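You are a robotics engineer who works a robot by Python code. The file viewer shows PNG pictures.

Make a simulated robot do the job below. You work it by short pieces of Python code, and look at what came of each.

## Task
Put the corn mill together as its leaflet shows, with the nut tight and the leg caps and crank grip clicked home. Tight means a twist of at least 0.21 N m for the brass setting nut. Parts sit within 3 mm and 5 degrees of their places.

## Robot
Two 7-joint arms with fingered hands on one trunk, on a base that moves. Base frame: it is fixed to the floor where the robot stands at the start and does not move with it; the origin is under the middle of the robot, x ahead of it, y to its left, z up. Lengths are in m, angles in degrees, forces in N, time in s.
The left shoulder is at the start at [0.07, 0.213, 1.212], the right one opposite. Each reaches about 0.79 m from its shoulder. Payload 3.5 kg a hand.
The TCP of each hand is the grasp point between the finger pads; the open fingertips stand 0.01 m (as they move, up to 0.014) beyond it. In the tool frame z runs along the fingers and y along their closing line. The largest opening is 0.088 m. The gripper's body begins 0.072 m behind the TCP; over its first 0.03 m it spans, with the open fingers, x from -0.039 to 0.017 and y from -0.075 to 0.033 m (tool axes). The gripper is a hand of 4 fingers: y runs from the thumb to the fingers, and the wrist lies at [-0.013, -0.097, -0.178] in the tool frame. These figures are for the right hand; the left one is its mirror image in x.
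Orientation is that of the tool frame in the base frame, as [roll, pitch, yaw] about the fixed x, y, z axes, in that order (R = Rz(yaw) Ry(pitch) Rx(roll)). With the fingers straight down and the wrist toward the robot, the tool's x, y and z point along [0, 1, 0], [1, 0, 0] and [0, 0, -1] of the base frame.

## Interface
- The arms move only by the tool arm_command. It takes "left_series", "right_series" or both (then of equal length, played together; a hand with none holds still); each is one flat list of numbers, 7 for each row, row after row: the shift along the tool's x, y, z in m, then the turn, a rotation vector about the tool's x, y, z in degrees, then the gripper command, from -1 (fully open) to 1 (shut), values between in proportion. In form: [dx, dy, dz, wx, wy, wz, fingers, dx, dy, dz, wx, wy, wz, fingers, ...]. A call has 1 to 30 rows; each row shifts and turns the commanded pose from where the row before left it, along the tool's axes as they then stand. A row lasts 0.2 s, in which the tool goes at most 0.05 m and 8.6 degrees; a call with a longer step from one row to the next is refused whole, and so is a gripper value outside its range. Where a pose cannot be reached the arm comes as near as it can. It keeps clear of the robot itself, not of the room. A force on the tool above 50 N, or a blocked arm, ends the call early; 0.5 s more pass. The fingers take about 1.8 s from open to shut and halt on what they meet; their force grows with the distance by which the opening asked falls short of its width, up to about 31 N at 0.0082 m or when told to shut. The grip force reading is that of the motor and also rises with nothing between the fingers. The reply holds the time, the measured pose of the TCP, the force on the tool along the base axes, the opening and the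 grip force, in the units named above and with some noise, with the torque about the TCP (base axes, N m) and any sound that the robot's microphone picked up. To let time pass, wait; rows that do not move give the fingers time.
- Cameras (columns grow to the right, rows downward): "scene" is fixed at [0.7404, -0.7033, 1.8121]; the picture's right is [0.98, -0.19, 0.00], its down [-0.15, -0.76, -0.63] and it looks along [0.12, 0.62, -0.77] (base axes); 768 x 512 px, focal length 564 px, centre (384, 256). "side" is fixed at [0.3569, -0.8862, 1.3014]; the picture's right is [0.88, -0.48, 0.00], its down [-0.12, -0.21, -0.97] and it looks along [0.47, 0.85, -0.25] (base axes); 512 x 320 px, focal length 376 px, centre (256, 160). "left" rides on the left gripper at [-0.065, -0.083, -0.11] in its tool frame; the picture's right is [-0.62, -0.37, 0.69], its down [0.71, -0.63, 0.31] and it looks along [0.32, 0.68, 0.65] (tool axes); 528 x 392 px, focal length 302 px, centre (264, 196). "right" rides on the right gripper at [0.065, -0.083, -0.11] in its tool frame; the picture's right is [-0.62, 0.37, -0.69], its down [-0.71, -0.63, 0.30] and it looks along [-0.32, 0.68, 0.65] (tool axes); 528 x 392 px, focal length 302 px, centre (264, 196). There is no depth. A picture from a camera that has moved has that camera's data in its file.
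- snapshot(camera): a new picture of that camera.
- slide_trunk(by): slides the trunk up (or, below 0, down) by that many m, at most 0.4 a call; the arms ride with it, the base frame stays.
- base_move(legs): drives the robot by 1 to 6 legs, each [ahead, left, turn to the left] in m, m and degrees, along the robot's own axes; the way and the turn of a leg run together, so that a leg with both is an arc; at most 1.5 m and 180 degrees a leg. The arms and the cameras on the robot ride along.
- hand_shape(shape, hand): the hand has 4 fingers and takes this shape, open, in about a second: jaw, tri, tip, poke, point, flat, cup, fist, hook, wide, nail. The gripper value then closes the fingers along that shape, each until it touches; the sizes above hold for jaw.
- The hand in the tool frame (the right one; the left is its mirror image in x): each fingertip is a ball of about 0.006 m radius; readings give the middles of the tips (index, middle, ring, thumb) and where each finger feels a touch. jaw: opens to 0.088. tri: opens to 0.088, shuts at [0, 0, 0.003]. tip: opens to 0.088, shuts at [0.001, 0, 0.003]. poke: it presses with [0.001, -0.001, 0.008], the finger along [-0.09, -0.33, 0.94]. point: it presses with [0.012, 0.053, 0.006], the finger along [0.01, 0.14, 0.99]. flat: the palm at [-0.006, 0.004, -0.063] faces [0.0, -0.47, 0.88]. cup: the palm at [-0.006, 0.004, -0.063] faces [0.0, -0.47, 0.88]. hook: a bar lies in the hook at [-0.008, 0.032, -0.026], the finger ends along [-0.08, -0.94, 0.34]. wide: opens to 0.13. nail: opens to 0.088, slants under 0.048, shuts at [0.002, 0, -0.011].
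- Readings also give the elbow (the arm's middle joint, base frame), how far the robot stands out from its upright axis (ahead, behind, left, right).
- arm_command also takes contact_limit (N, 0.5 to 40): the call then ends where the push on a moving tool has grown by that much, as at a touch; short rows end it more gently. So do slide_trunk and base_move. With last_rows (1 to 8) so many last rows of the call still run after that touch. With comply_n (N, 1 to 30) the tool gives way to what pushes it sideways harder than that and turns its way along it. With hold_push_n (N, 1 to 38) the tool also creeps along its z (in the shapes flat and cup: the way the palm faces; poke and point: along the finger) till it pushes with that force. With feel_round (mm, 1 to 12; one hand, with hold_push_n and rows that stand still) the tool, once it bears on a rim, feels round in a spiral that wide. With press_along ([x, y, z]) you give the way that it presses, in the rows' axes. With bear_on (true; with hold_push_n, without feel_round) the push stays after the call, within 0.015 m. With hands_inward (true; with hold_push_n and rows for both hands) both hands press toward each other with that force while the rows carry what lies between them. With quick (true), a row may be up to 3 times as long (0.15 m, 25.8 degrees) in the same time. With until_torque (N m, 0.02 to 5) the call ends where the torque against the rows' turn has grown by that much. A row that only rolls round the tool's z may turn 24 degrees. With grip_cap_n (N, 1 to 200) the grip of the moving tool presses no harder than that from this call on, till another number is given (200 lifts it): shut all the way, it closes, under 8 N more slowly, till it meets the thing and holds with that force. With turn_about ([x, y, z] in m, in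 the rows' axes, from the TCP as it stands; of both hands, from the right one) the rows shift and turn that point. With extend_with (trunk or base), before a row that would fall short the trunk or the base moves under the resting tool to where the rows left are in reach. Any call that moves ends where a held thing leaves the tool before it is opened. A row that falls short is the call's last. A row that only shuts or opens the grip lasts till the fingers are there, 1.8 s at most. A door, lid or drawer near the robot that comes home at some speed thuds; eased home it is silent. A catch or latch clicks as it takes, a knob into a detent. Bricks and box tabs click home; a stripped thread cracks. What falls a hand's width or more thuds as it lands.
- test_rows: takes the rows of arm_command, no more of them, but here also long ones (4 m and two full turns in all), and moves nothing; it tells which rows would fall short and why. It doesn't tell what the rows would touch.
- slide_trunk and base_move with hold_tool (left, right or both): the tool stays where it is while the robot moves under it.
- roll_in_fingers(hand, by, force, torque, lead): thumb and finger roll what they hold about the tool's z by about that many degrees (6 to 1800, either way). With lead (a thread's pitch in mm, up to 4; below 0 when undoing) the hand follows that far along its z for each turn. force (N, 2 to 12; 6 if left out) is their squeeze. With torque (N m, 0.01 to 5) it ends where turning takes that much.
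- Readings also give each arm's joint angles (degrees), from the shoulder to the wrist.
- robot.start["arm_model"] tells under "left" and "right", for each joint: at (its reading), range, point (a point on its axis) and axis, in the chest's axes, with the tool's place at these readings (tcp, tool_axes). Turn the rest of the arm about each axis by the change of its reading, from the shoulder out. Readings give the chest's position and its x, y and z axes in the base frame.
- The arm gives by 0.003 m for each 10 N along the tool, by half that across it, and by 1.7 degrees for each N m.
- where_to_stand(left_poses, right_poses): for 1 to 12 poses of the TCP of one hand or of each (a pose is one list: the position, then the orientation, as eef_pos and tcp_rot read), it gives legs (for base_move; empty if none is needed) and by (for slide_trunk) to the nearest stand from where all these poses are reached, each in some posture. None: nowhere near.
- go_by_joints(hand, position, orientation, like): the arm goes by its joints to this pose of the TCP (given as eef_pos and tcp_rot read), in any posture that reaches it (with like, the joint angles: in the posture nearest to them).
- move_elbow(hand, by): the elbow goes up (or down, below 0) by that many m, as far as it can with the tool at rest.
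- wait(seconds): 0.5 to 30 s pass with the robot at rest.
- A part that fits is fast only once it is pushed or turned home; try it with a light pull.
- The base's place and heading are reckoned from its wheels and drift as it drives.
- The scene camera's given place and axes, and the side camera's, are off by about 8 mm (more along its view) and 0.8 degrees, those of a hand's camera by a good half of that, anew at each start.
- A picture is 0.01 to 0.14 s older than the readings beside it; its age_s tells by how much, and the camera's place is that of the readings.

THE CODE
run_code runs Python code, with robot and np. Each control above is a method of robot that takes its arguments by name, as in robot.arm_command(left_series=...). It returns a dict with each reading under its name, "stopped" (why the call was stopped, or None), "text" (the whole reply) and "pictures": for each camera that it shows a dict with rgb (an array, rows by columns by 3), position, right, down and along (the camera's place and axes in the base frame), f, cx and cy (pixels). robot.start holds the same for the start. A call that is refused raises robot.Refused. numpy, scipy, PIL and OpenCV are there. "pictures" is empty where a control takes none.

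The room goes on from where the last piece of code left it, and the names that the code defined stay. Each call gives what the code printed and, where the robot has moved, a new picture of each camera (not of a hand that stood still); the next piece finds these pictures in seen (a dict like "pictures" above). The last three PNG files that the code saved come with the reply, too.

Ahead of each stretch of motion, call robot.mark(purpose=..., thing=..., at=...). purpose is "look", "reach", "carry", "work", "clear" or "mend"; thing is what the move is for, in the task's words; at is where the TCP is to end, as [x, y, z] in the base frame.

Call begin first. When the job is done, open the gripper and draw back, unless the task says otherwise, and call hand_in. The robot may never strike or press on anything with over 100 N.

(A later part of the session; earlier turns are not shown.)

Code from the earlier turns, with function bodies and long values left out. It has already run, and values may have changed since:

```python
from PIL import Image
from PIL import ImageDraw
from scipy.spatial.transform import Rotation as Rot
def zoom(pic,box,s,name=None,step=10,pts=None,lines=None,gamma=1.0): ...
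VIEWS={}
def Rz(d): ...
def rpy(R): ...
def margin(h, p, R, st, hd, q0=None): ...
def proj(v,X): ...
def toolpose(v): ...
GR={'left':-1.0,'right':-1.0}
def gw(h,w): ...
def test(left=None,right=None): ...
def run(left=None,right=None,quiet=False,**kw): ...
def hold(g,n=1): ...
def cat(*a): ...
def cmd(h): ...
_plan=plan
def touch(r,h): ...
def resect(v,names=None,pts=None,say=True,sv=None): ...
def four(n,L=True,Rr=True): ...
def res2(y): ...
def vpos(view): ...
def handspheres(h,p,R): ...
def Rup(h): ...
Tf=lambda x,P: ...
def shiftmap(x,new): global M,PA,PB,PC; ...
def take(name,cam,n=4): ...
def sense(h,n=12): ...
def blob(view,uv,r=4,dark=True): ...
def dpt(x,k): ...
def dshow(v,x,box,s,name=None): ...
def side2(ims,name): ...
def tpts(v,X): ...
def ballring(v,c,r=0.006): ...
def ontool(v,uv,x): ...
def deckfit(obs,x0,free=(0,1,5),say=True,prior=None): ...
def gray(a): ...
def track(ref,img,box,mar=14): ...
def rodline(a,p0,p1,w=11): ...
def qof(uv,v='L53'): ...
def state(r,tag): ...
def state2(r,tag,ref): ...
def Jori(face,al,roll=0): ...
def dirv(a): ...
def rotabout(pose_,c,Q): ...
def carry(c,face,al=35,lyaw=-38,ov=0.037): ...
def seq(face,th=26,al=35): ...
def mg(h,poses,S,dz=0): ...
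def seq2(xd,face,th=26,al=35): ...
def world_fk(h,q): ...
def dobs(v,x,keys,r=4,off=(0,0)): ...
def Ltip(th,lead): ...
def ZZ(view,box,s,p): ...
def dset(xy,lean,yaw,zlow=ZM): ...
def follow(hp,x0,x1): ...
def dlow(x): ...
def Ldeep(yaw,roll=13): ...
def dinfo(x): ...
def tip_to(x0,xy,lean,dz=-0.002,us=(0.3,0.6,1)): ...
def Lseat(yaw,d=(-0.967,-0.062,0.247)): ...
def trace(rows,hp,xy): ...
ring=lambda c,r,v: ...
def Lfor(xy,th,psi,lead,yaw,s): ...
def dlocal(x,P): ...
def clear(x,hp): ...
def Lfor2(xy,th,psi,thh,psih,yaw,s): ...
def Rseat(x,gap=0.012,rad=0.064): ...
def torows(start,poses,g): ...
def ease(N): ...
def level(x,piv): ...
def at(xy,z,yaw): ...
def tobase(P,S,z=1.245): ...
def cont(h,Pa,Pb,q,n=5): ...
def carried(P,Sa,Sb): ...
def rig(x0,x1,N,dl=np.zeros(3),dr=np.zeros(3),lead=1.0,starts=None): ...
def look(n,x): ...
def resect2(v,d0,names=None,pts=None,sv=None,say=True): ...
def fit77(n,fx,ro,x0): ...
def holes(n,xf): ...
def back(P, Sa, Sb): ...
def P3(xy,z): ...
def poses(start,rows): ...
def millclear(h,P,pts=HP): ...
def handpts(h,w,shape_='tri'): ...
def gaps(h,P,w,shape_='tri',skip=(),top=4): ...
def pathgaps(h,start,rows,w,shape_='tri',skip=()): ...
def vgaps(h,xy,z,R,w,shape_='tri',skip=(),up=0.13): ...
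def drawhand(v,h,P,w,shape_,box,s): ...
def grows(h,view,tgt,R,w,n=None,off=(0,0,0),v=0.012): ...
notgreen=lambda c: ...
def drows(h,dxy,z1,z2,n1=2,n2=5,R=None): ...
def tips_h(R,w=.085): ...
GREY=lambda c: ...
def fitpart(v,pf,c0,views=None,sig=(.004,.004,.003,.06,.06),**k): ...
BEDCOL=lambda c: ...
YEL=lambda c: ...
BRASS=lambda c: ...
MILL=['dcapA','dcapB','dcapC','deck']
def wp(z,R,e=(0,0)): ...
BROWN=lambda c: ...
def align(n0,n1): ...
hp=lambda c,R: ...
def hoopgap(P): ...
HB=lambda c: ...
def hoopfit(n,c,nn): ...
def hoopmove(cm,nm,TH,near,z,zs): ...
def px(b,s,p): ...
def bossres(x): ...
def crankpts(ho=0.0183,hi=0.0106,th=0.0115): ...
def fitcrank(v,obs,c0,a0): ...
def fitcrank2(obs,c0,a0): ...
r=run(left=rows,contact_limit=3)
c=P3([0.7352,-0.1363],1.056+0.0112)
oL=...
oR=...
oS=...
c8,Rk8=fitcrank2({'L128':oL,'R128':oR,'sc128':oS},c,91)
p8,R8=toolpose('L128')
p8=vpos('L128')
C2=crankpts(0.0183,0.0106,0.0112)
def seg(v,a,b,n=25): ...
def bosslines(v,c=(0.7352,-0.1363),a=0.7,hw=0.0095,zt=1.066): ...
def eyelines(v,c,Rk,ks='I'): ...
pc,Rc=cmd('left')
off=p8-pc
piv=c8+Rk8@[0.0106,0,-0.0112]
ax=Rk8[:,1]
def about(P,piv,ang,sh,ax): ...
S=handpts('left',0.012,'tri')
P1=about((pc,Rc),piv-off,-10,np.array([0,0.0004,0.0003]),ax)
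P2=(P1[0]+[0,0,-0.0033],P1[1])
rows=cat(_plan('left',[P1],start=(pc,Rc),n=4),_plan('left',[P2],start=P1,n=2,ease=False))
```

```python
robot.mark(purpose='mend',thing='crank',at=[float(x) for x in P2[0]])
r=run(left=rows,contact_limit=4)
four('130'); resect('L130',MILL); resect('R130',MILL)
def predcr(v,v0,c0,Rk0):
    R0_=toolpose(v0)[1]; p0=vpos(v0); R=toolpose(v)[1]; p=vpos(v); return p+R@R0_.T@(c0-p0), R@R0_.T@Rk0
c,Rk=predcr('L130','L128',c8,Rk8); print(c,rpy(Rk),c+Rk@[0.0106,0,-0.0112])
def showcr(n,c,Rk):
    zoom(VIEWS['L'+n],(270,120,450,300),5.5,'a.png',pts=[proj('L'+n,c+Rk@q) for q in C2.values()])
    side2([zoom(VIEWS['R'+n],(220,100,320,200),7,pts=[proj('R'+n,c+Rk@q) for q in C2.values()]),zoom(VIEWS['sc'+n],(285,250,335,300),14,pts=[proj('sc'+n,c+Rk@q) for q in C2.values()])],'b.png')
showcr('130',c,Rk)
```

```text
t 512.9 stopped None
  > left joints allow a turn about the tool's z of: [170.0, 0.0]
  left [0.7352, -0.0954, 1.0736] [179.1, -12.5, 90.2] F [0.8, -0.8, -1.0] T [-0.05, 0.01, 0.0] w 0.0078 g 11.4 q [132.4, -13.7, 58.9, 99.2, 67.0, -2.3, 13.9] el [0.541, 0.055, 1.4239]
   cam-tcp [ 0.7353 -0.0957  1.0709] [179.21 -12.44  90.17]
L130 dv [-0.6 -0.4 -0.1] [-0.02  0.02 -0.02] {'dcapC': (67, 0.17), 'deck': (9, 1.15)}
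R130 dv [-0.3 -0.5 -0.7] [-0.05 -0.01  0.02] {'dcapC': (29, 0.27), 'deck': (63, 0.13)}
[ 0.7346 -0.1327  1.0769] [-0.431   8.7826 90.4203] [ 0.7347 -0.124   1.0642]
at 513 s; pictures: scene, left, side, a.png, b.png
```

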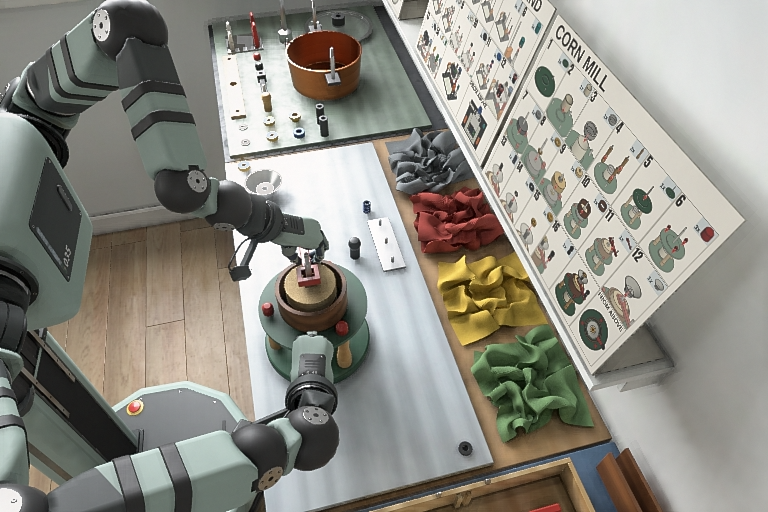

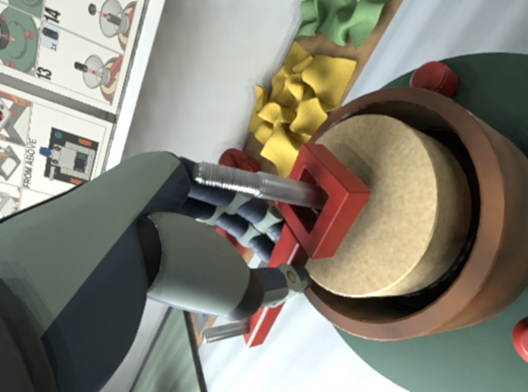

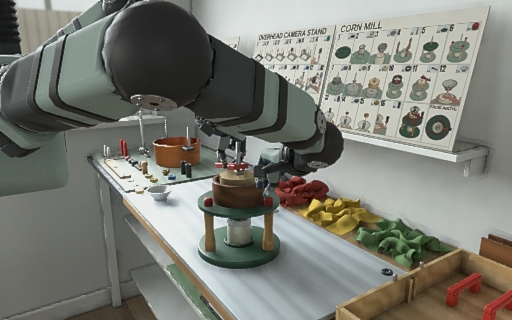

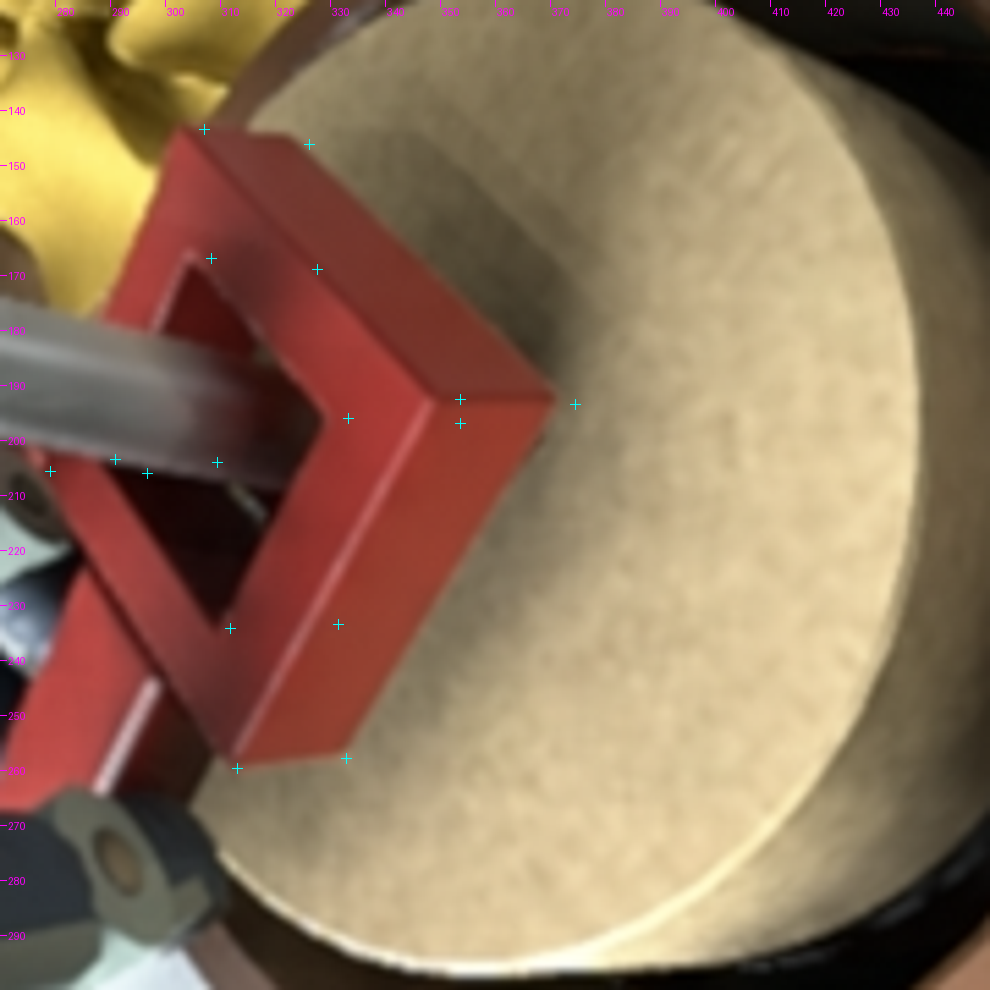

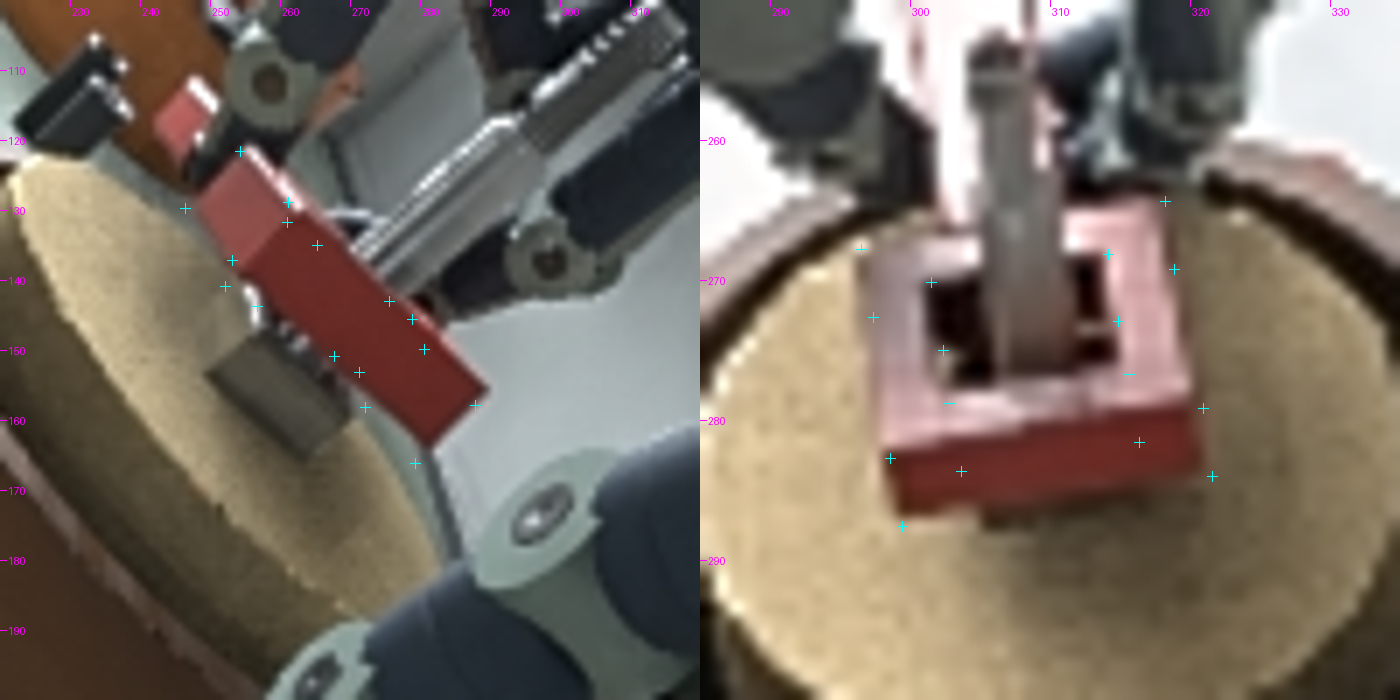

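```python
oL={k:px((270,120),5.5,p) for k,p in dict(o0=(180,126),o1=(436,400),o2=(231,766),O0=(287,134),O1=(557,397),O2=(345,757),i0=(191,258),i1=(326,417),i2=(218,630)).items()}
oR={k:px((220,100),7,p) for k,p in dict(o1=(301,211),O1=(238,273),o0=(490,389),O0=(430,449),o2=(248,144),O2=(193,199)).items()}
oS={k:px((285,250),14,(p[0]-700,p[1])) for k,p in dict(o2=(856,243),o3=(1160,196),o1=(886,450),o0=(1196,398),O1=(896,520),O0=(1203,468)).items()}
c9,Rk9=fitcrank2({'L130':oL,'R130':oR,'sc130':oS},c,91)
for k in ['I0','I1','I2','I3']: print(k,c9+Rk9@C2[k])
take('R131','right',10); resect('R131',MILL); take('sc131','scene',10)
side2([zoom(VIEWS['R131'],(240,120,290,170),14,gamma=0.7),zoom(VIEWS['R131'],(240,120,290,170),14,gamma=0.7,lines=bosslines('R131')+eyelines('R131',c9,Rk9,'IO'))],'a.png')
side2([zoom(VIEWS['sc131'],(294,262,324,292),23,gamma=0.6),zoom(VIEWS['sc131'],(294,262,324,292),23,gamma=0.6,lines=bosslines('sc131')+eyelines('sc131',c9,Rk9,'iI'))],'b.png')
side2([zoom(VIEWS['L130'],(280,160,350,240),10,gamma=0.45),zoom(VIEWS['L130'],(280,160,350,240),10,gamma=0.45,lines=bosslines('L130')+eyelines('L130',c9,Rk9,'Ii'))],'c.png')
```

```text
crank [ 0.7343 -0.1327  1.0789 90.6151 -0.7136 11.1077] [-0.1 -0.4  0.  -1.2 -0.3  1.6  0.7  0.7  0.1  0.2 -1.3 -0.4 -0.4 -0.7  0.8  0.3  0.6  0.1 -0.2 -1.4  0.4 -0.5 -0.1  0.1  0.3  0.3 -1.  -0.  -0.8  1.2  0.2
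  0.3  0.2 -0.2 -0.1 -0.9  0.4 -0.9  0.4 -0.8  0.9 -0.8]
I0 [ 0.7451 -0.1451  1.0701]
I1 [ 0.7239 -0.1454  1.0698]
I2 [ 0.7237 -0.1245  1.0658]
I3 [ 0.7449 -0.1243  1.066 ]
R131 dv [-0.3 -0.5 -0.7] [-0.05 -0.01  0.02] {'dcapC': (29, 0.26), 'deck': (62, 0.13)}
at 513 s; pictures: a.png, b.png, c.png
```

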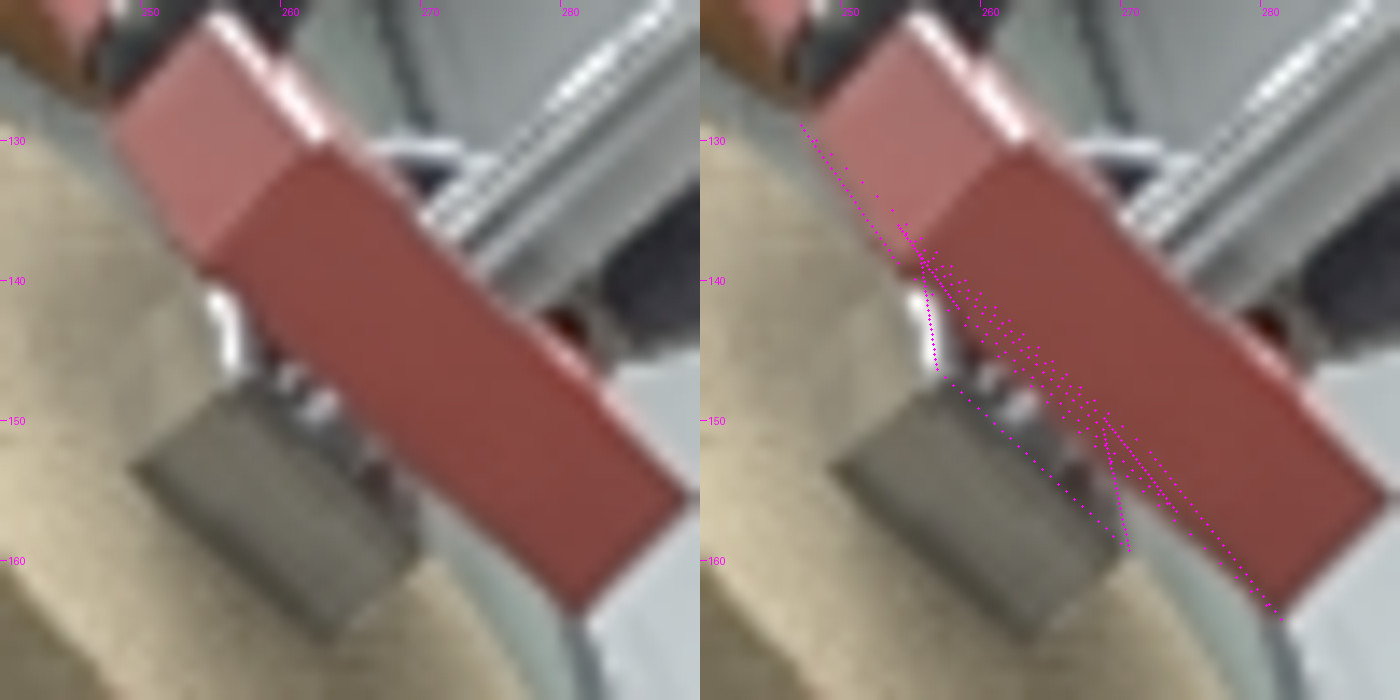

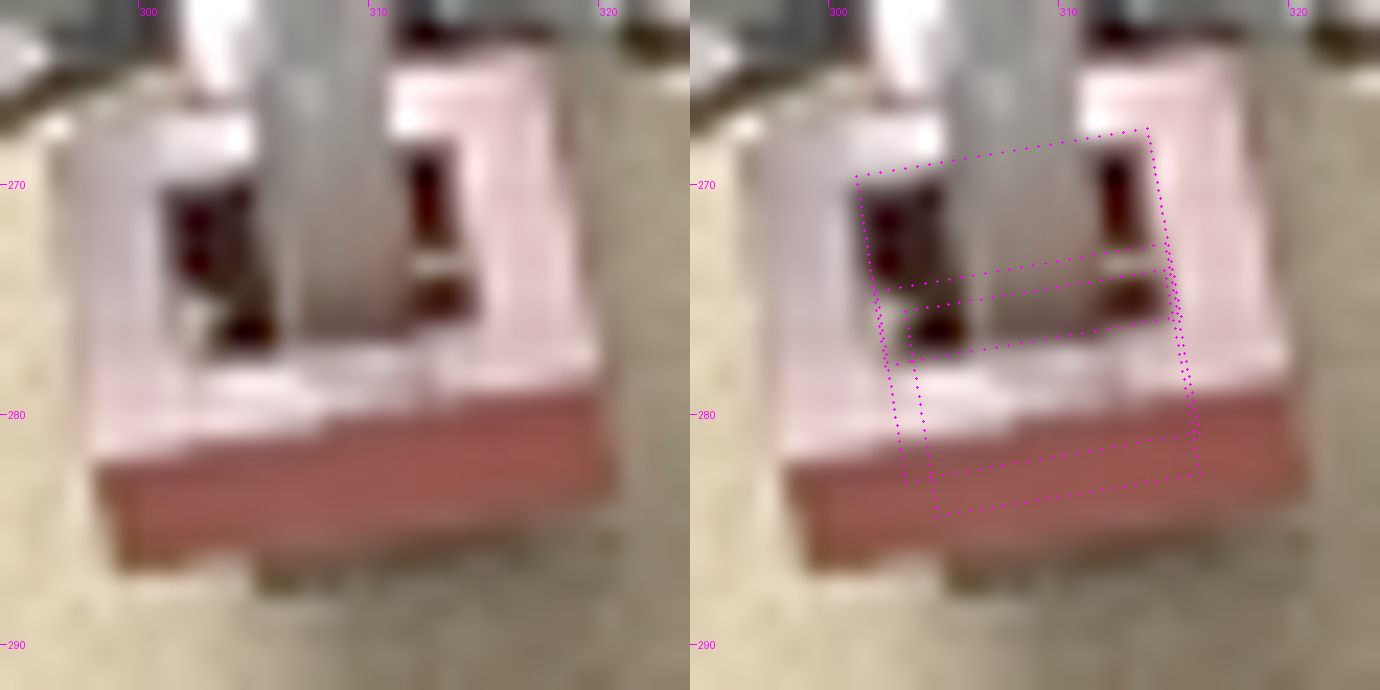

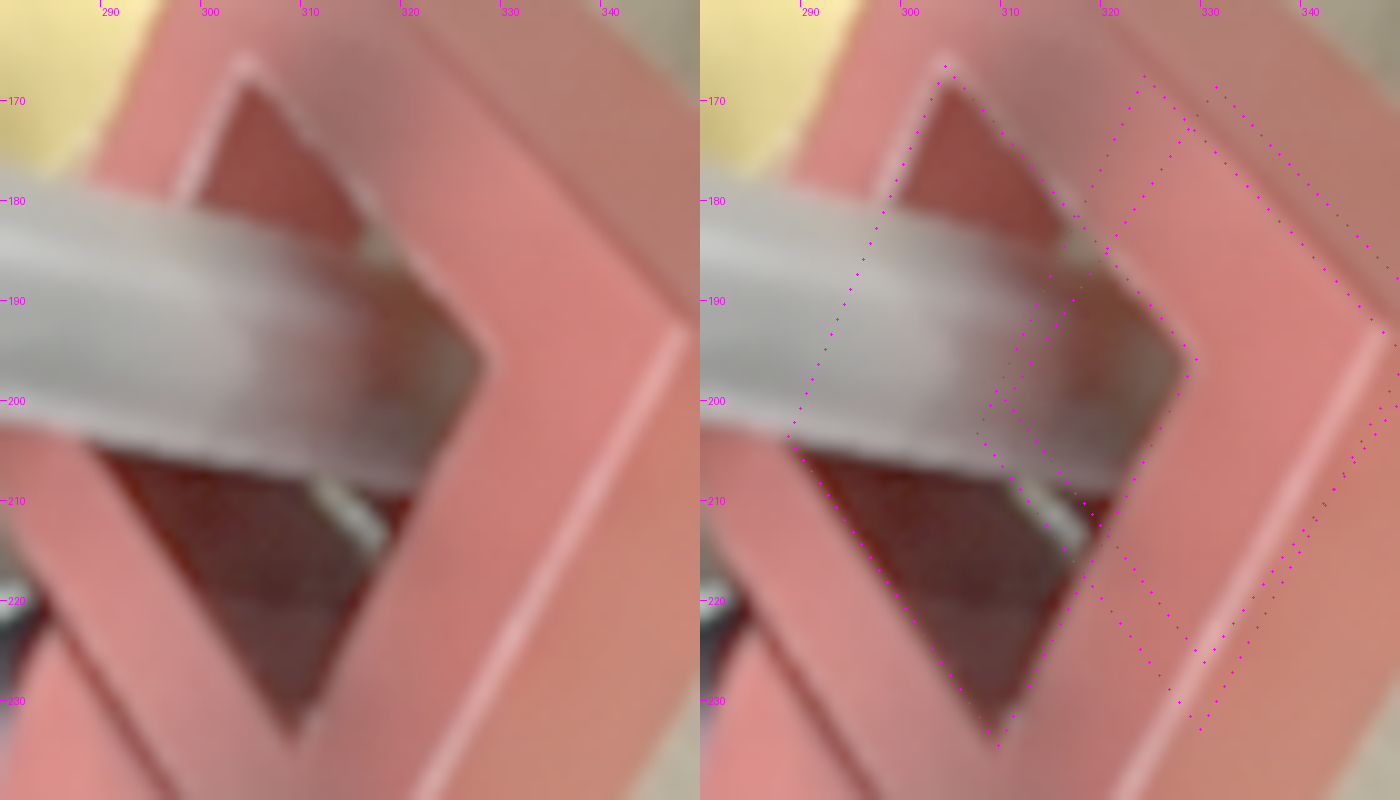

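```python
pc,Rc=cmd('left')
A=pc+[0.0011,-0.0005,0.0002]; B=A+[0,0,-0.0025]; D_=B+[0,-0.0011,-0.001]
rows=cat(_plan('left',[(A,Rc)],start=(pc,Rc),n=2,ease=False),_plan('left',[(B,Rc)],start=(A,Rc),n=2,ease=False),_plan('left',[(D_,Rc)],start=(B,Rc),n=2,ease=False))
robot.mark(purpose='mend',thing='crank',at=[float(x) for x in D_])
r=run(left=rows,contact_limit=4)
four('132'); resect('L132',MILL); resect('R132',MILL)
c,Rk=predcr('L132','L130',c9,Rk9); print(c,rpy(Rk),c+Rk@[0.0106,0,-0.0112])
showcr('132',c,Rk)
```

```text
t 514.4 stopped None
  > left joints allow a turn about the tool's z of: [170.0, 0.0]
  left [0.7361, -0.0975, 1.0692] [179.1, -12.4, 90.2] F [-0.4, 2.1, 0.8] T [-0.06, -0.03, -0.05] w 0.0082 g 11.6 q [131.9, -14.2, 58.5, 98.6, 66.8, -2.0, 13.9] el [0.5469, 0.0501, 1.4184]
   cam-tcp [ 0.7343 -0.0964  1.0669] [179.21 -12.39  90.22]
L132 dv [ 1.2 -0.5 -0.2] [-0.05 -0.05 -0.03] {'dcapA': (13, 0.21), 'dcapB': (12, 0.5), 'dcapC': (62, 0.19), 'deck': (10, 0.98)}
R132 dv [-0.4 -0.5 -0.4] [-0.04 -0.02  0.03] {'dcapC': (27, 0.32), 'deck': (63, 0.15)}
[ 0.7351 -0.1335  1.0749] [-0.719  11.1585 90.5944] [ 0.7351 -0.1253  1.0618]
at 514 s; pictures: scene, left, side, a.png, b.png
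```

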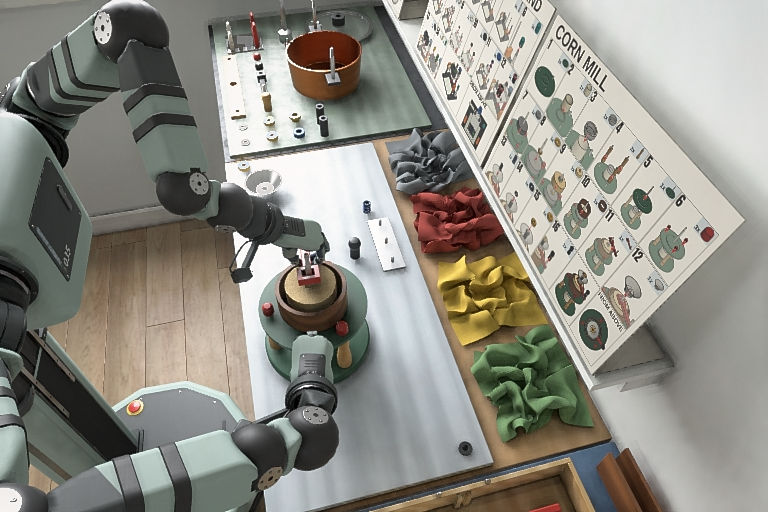

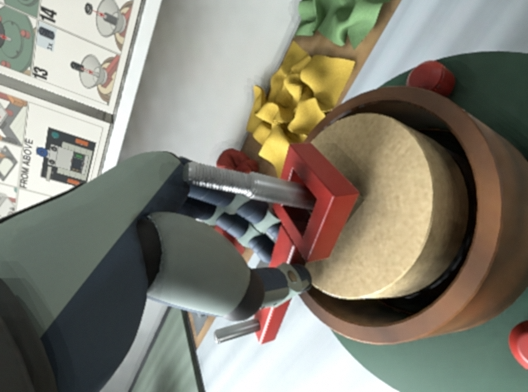

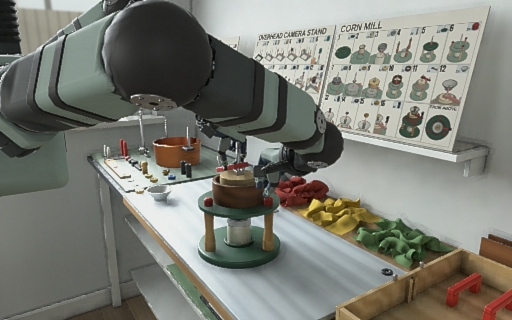

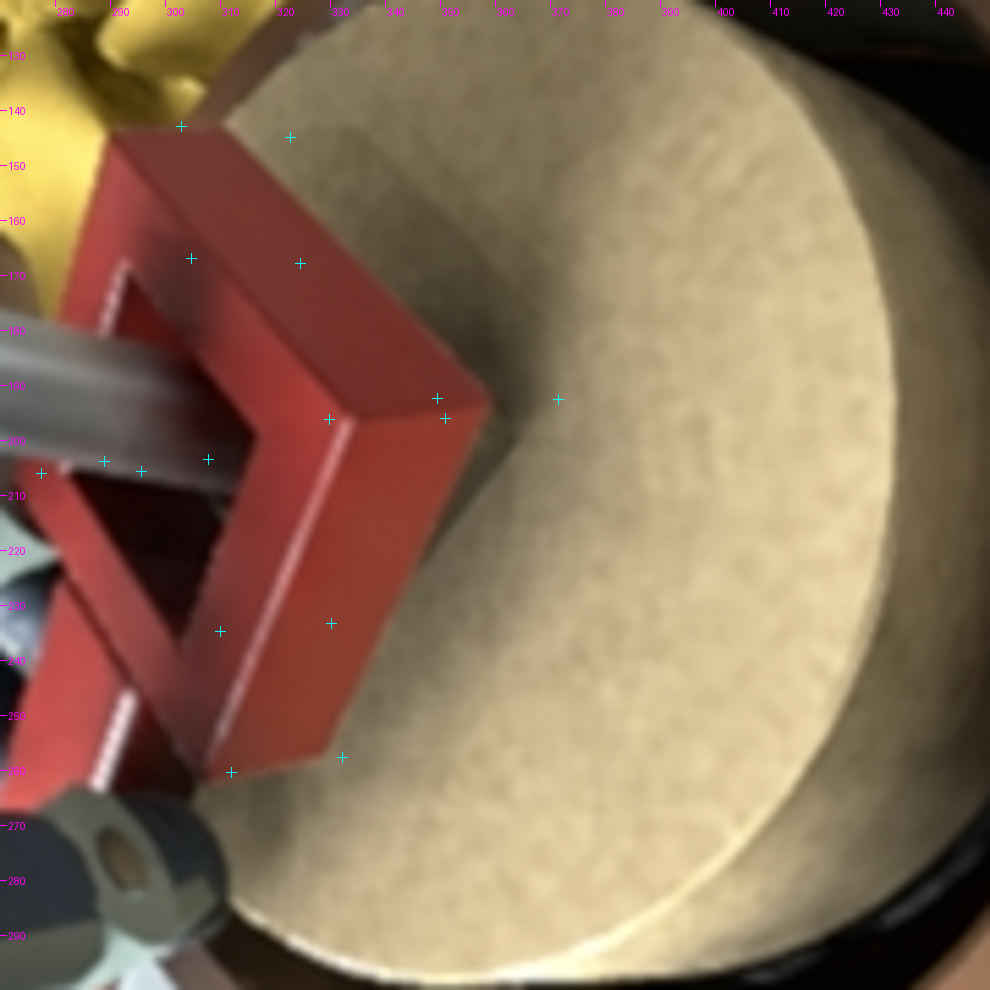

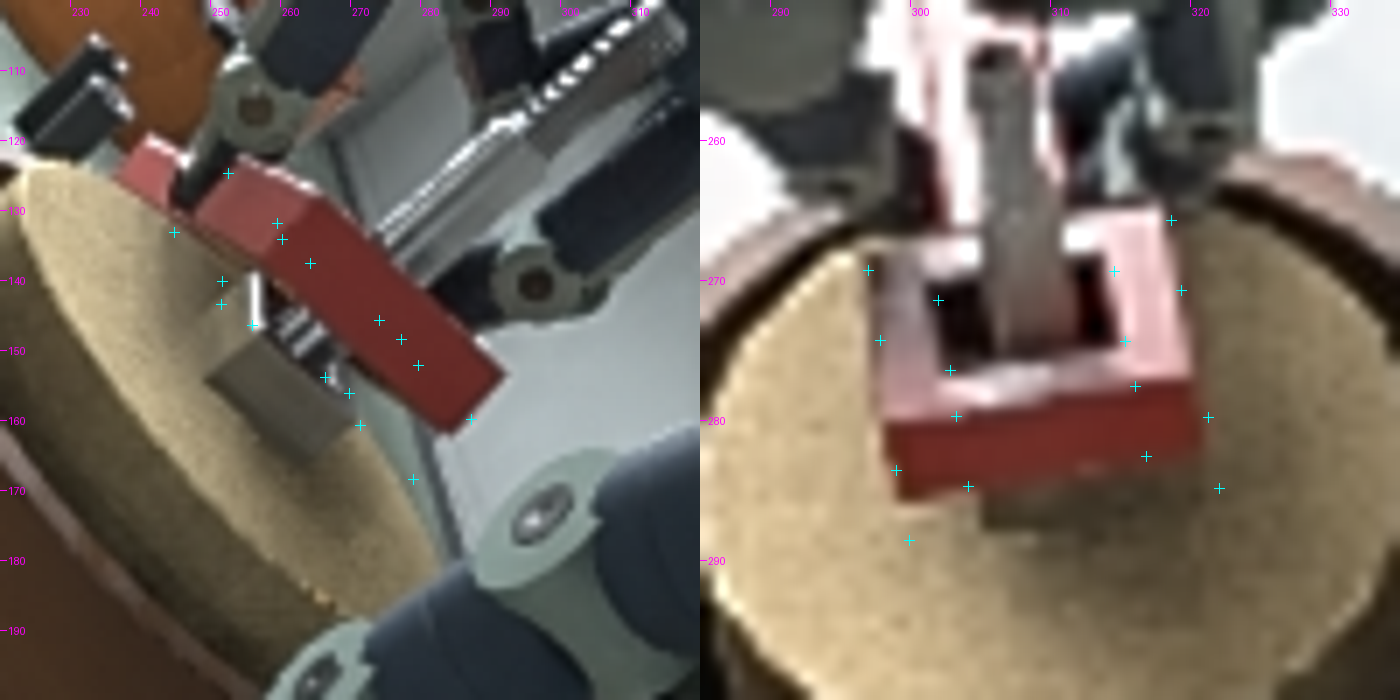

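```python
oL={k:px((270,120),5.5,p) for k,p in dict(o0=(105,131),o1=(352,421),o2=(200,782),O0=(220,122),O1=(494,402),O2=(323,756),i0=(128,271),i1=(259,437),i2=(181,645),i3=(67,470)).items()}
oR={k:px((220,100),7,p) for k,p in dict(o1=(321,196),O1=(266,258),o0=(508,374),O0=(452,437),o2=(242,156),O2=(193,211)).items()}
oS={k:px((285,250),14,(p[0]-700,p[1])) for k,p in dict(o2=(864,243),o3=(1165,202),o1=(886,422),o0=(1196,378),O1=(897,505),O0=(1203,452)).items()}
c10,Rk10=fitcrank2({'L132':oL,'R132':oR,'sc132':oS},c,91)
for k in ['I0','I1','I2','I3']: print(k,c10+Rk10@C2[k])
from scipy.ndimage import map_coordinates
def xprof(v,a,b,xs,n=30):
    im=VIEWS[v]['rgb'].astype(float); out=[]
    for x in xs:
        P=np.array([proj(v,a+(b-a)*t+[x,0,0]) for t in np.linspace(0,1,n)])
        out.append([map_coordinates(im[:,:,ch],[P[:,1]-0.5,P[:,0]-0.5],order=1).mean() for ch in range(3)])
    return np.array(out)
def plotp(curves,xs,name):
    W,H=1400,200; im=Image.new('RGB',(W,H*len(curves)),'white'); d=ImageDraw.Draw(im)
    for j,(lab,Y) in enumerate(curves):
        for x in np.arange(np.ceil(xs[0]*1e3),xs[-1]*1e3+.1,1):
            X=(x/1e3-xs[0])/(xs[-1]-xs[0])*W; d.line([X,j*H,X,j*H+H],fill=(120,120,120) if x%5==0 else (225,225,225))
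            if x%5==0: d.text((X+2,j*H+H-12),str(int(x)),fill=0)
        for ch,col in enumerate(['red','green','blue']): d.line([((x-xs[0])/(xs[-1]-xs[0])*W,j*H+H-y/255*(H-10)) for x,y in zip(xs,Y[:,ch])],fill=col,width=2)
        d.text((5,j*H+3),lab,fill=0); d.line([0,j*H,W,j*H],fill=0)
    im.save(name)
xs=np.arange(-0.022,0.0221,0.0002); X0=0.735
cur_=[('boss top sc122',xprof('sc122',np.array([X0,-0.145,1.066]),np.array([X0,-0.128,1.066]),xs)),
('boss face sc132',xprof('sc132',np.array([X0,-0.146,1.057]),np.array([X0,-0.146,1.061]),xs)),
('boss face sc126',xprof('sc126',np.array([X0,-0.146,1.057]),np.array([X0,-0.146,1.064]),xs)),
('spindle sc126',xprof('sc126',np.array([X0,-0.1366,1.075]),np.array([X0,-0.1366,1.105]),xs))]
a=c10+Rk10@[-0.008,0,0]; b=c10+Rk10@[0.009,0,0]; a[0]=b[0]=X0; cur_.append(('eye sc132',xprof('sc132',a,b,xs)))
a=c9+Rk9@[-0.008,0,0]; b=c9+Rk9@[0.009,0,0]; a[0]=b[0]=X0; cur_.append(('eye sc131',xprof('sc131',a,b,xs)))
plotp(cur_,xs,'a.png')
```

```text
crank [ 0.7345 -0.1319  1.0798 89.757  -1.4436 18.3513] [ 0.  -0.5  0.4 -0.6  0.6  1.1  1.7  1.2 -1.6 -0.2 -1.   0.6 -1.2 -1.9 -0.1 -0.6 -0.1 -0.2  0.  -0.7 -1.6 -1.7 -2.1  0.2 -0.4 -0.2 -0.2  0.1 -0.9  0.5 -1.6
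  1.9 -0.3  1.1  0.2 -0.2 -0.9 -0.4 -0.4 -1.5 -0.3 -1.1  0.6 -1. ]
I0 [ 0.7452 -0.1455  1.0727]
I1 [ 0.724  -0.1455  1.0722]
I2 [ 0.7242 -0.1254  1.0655]
I3 [ 0.7454 -0.1254  1.0661]
at 514 s; pictures: a.png
```

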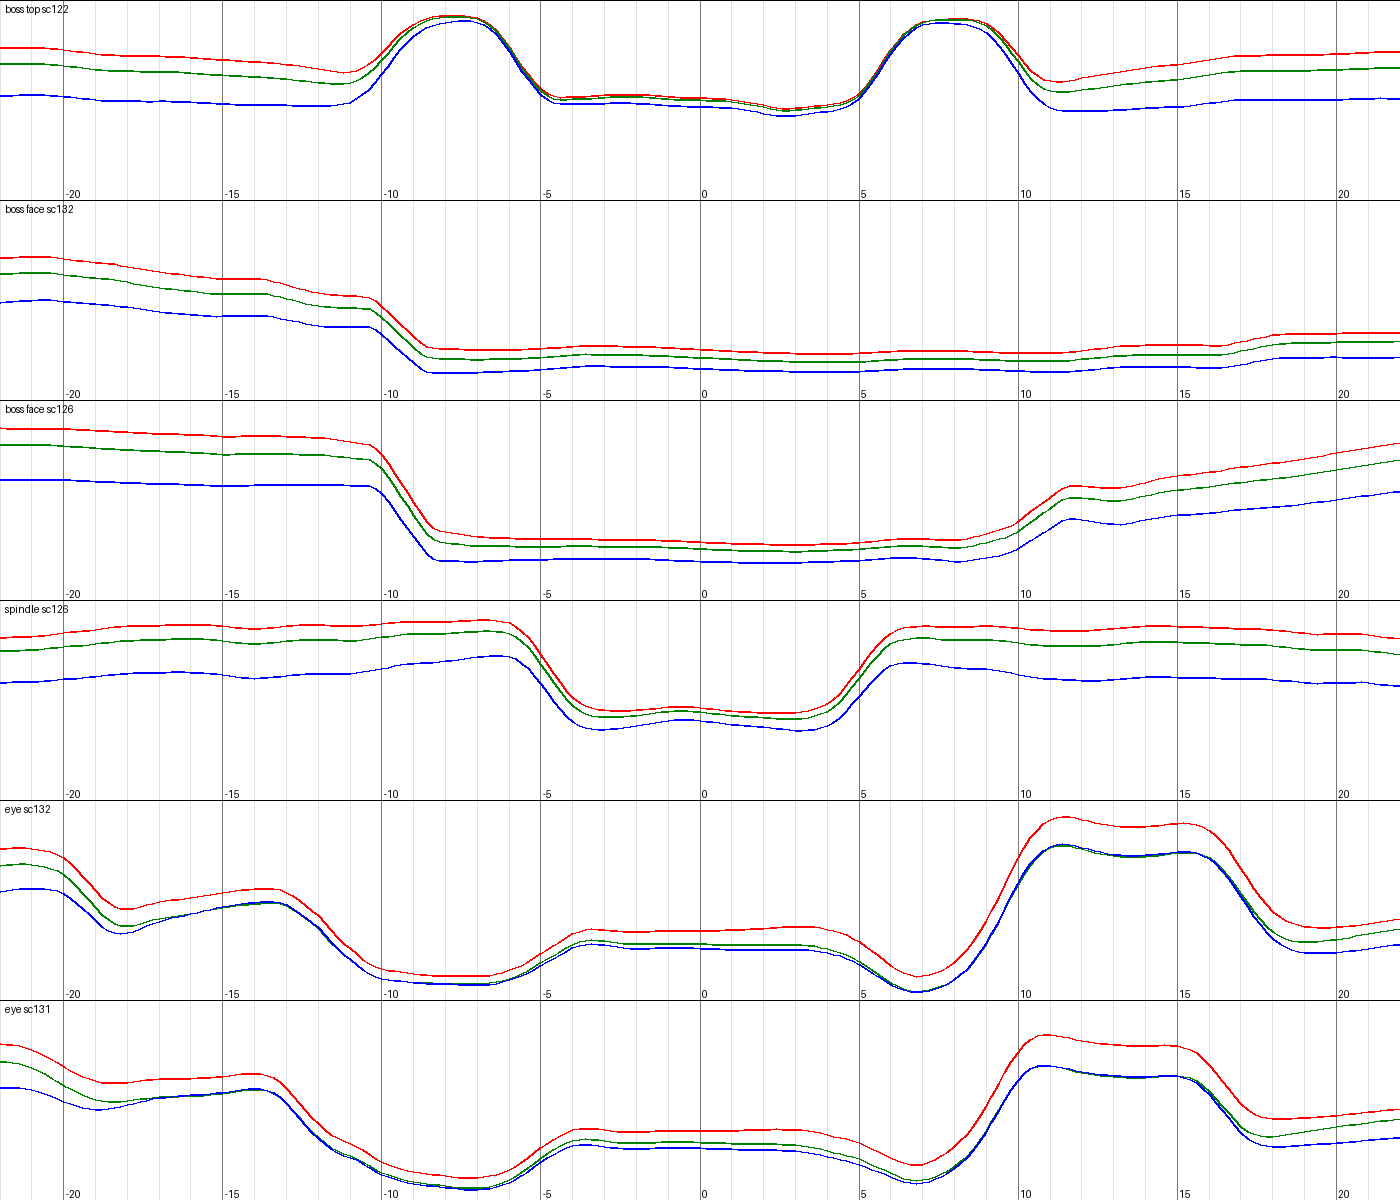

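```python
pc,Rc=cmd('left'); pv=vpos('L132'); off=pv-pc; print('off',off, 'pinch in crank',Rk10.T@(pv+Rc@[0,-0.001,0.003]-c10))
# wanted pinch point (map), crank x corrected by the profile
cfix=c10.copy(); cfix[0]=0.7340
pin_=cfix+Rk10@[0.037,0,-0.0046]; pin_[0]=0.7353
for lean in (10,14,18):
    Rn=Rz(90.5)@Rot.from_euler('y',lean,degrees=True).as_matrix()@np.diag([1,-1,-1.])
    pn=pin_-Rn@[0,-0.0008,0.003]; print(lean,pn,rpy(Rn),gaps('left',(pn,Rn),0.02))
    rows=_plan('left',[(pn-off,Rn)],start=(pc,Rc),wv=5); test(rows)
```

```text
off [-0.0004  0.0006 -0.0015] pinch in crank [ 0.0388  0.0003 -0.004 ]
10 [ 0.7361 -0.0977  1.0667] [-180.    10.    90.5] [(1, 'run'), (11, 'hoop'), (18, 'runboss'), (27, 'spindle')]
TEST every row is in reach
left fingertips at the last pose, as now bent (base frame): [[0.746, -0.106, 1.065], [0.746, -0.092, 1.064], [0.732, -0.068, 1.119], [0.723, -0.099, 1.065]]
14 [ 0.7361 -0.0975  1.0667] [180.   14.   90.5] [(1, 'run'), (11, 'hoop'), (18, 'runboss'), (27, 'spindle')]
TEST every row is in reach
left fingertips at the last pose, as now bent (base frame): [[0.746, -0.106, 1.066], [0.746, -0.092, 1.063], [0.732, -0.065, 1.116], [0.723, -0.099, 1.065]]
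18 [ 0.7361 -0.0973  1.0666] [180.   18.   90.5] [(1, 'run'), (10, 'hoop'), (18, 'runboss'), (27, 'spindle')]
TEST every row is in reach
left fingertips at the last pose, as now bent (base frame): [[0.747, -0.106, 1.066], [0.746, -0.092, 1.063], [0.732, -0.061, 1.114], [0.724, -0.099, 1.065]]
at 514 s; pictures: scene, side
```

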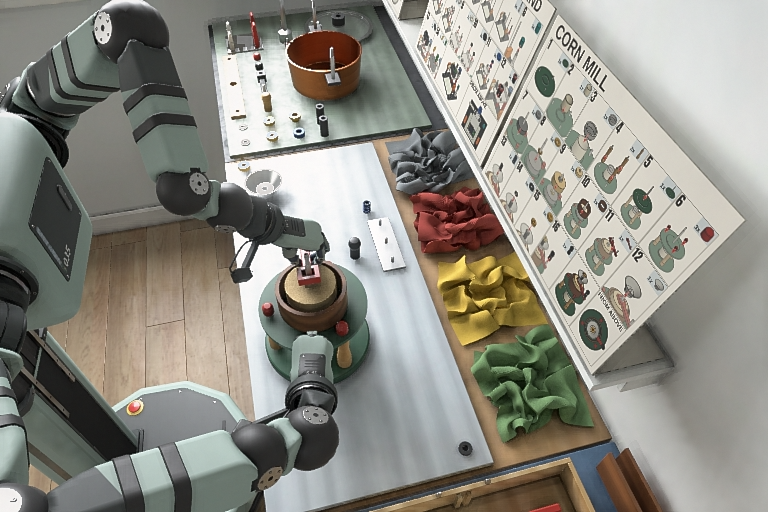

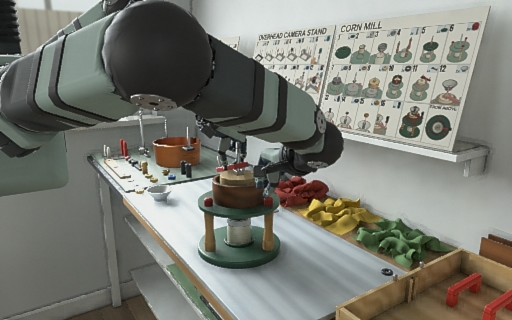

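```python
lean=16
Rn=Rz(90.5)@Rot.from_euler('y',lean,degrees=True).as_matrix()@np.diag([1,-1,-1.]); pn=pin_-Rn@[0,-0.0008,0.003]
g=gw('left',0.021); GR['left']=g
rows=cat(hold(g,2),_plan('left',[(pn-off+[0,0,0.0008],Rn)],start=(pc,Rc),wv=6))
robot.mark(purpose='mend',thing='crank',at=[float(x) for x in pn])
r=run(left=rows,contact_limit=5)
four('133'); resect('L133',MILL); resect('R133',MILL); print(vpos('L133'),pn)
showcr('133',c10,Rk10)
```

```text
t 517.5 stopped None
  > left joints allow a turn about the tool's z of: [220.0, -70.0]
  left [0.7357, -0.0988, 1.0682] [-179.9, 15.9, 90.7] F [0.0, -1.0, -0.3] T [0.01, -0.05, 0.01] w 0.0184 g 0.0 q [126.5, 9.2, 60.7, 114.5, 50.8, 15.8, 19.8] el [0.5755, 0.1686, 1.4077]
   cam-tcp [ 0.7359 -0.0985  1.0685] [-179.8    16.03   90.66]
L133 dv [ 0.5 -0.8 -1.8] [-0.03  0.05  0.04] {'dcapA': (13, 0.17), 'dcapB': (61, 0.07), 'dcapC': (19, 0.96), 'deck': (47, 0.07)}
R133 dv [-0.4 -0.5 -0.4] [-0.04 -0.02  0.03] {'dcapC': (30, 0.31), 'deck': (64, 0.17)}
[ 0.7364 -0.0993  1.0667] [ 0.7361 -0.0974  1.0666]
at 518 s; pictures: scene, left, side, a.png, b.png
```

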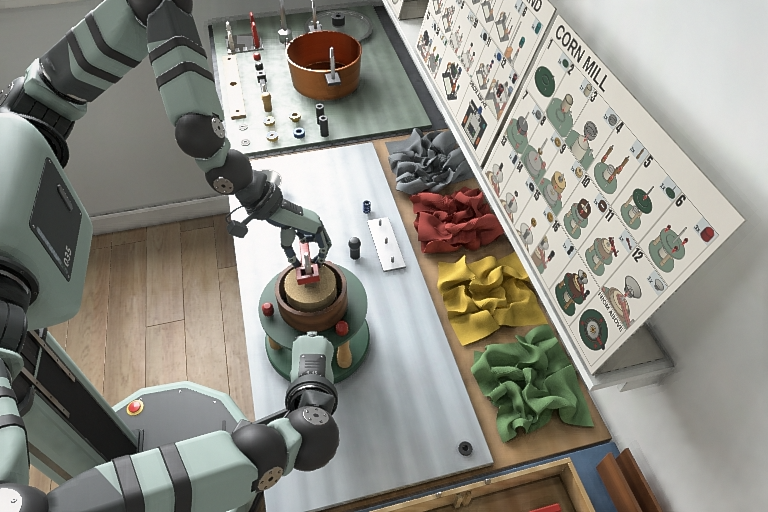

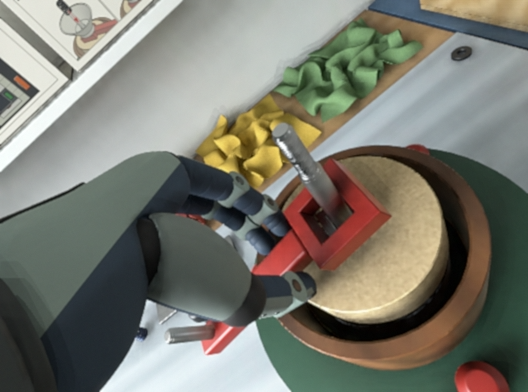

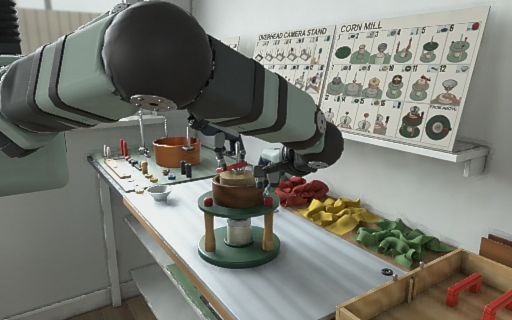

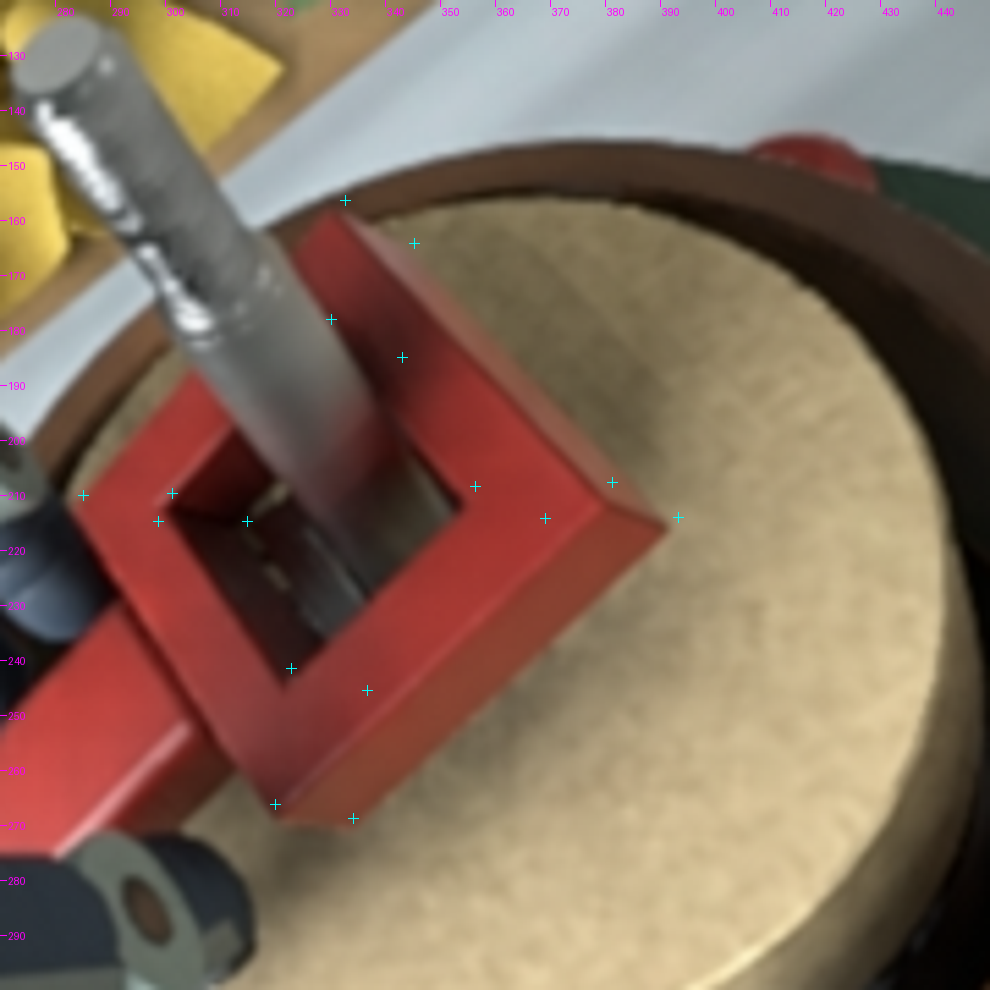

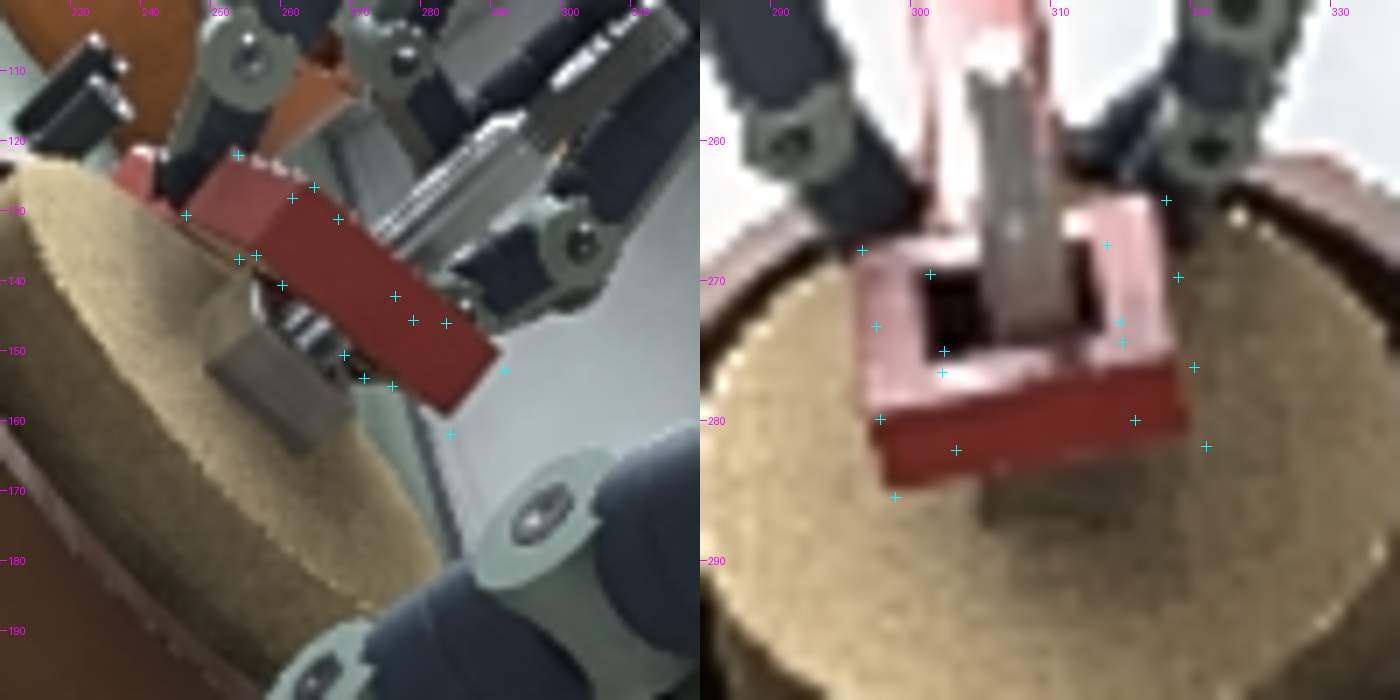

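```python
r=run(left=hold(1,3),grip_cap_n=13); touch(r,'left')
four('134'); resect('L134',MILL); resect('R134',MILL); print(vpos('L134'))
showcr('134',c10,Rk10)
def eyeprof(v,c,Rk):
    a=c+Rk@[-0.008,0,0]; b=c+Rk@[0.009,0,0]; a[0]=b[0]=X0; return ('eye '+v,xprof(v,a,b,xs))
def bossprof(v): return ('boss face '+v,xprof(v,np.array([X0,-0.146,1.057]),np.array([X0,-0.146,1.062]),xs))
plotp([cur_[0],bossprof('sc134'),eyeprof('sc134',c10,Rk10)],xs,'c.png')
```

```text
t 518.9 stopped None
  > left joints allow a turn about the tool's z of: [220.0, -70.0]
  left [0.7359, -0.0991, 1.0684] [-179.9, 15.9, 90.6] F [-0.4, 0.1, -0.5] T [0.0, 0.01, -0.01] w 0.009 g 13.2 q [126.5, 9.2, 60.7, 114.4, 50.8, 15.7, 19.7] el [0.5755, 0.1686, 1.4077]
   cam-tcp [ 0.7361 -0.0988  1.0686] [-179.79   16.02   90.63]
[[-0.0071, 0.0114, 0.0023], [0.007, 0.0108, 0.0038], [0.0207, -0.0061, -0.0504], [-0.0002, -0.0122, 0.0025]] ['left_touch: [[-0.0069, 0.0081, 0.0029], [0.0069, 0.0074, 0.0038], -, [0.0008, -0.0078, 0.0027]]']
L134 dv [ 0.2 -1.  -1.5] [-0.01  0.06  0.08] {'dcapB': (60, 0.1), 'dcapC': (18, 0.96), 'deck': (48, 0.06)}
R134 dv [-0.4 -0.5 -0.5] [-0.06 -0.03  0.05] {'dcapB': (10, 0.18), 'dcapC': (30, 0.4), 'deck': (61, 0.11)}
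[ 0.7364 -0.0998  1.0671]
at 519 s; pictures: scene, left, side, a.png, b.png, c.png
```

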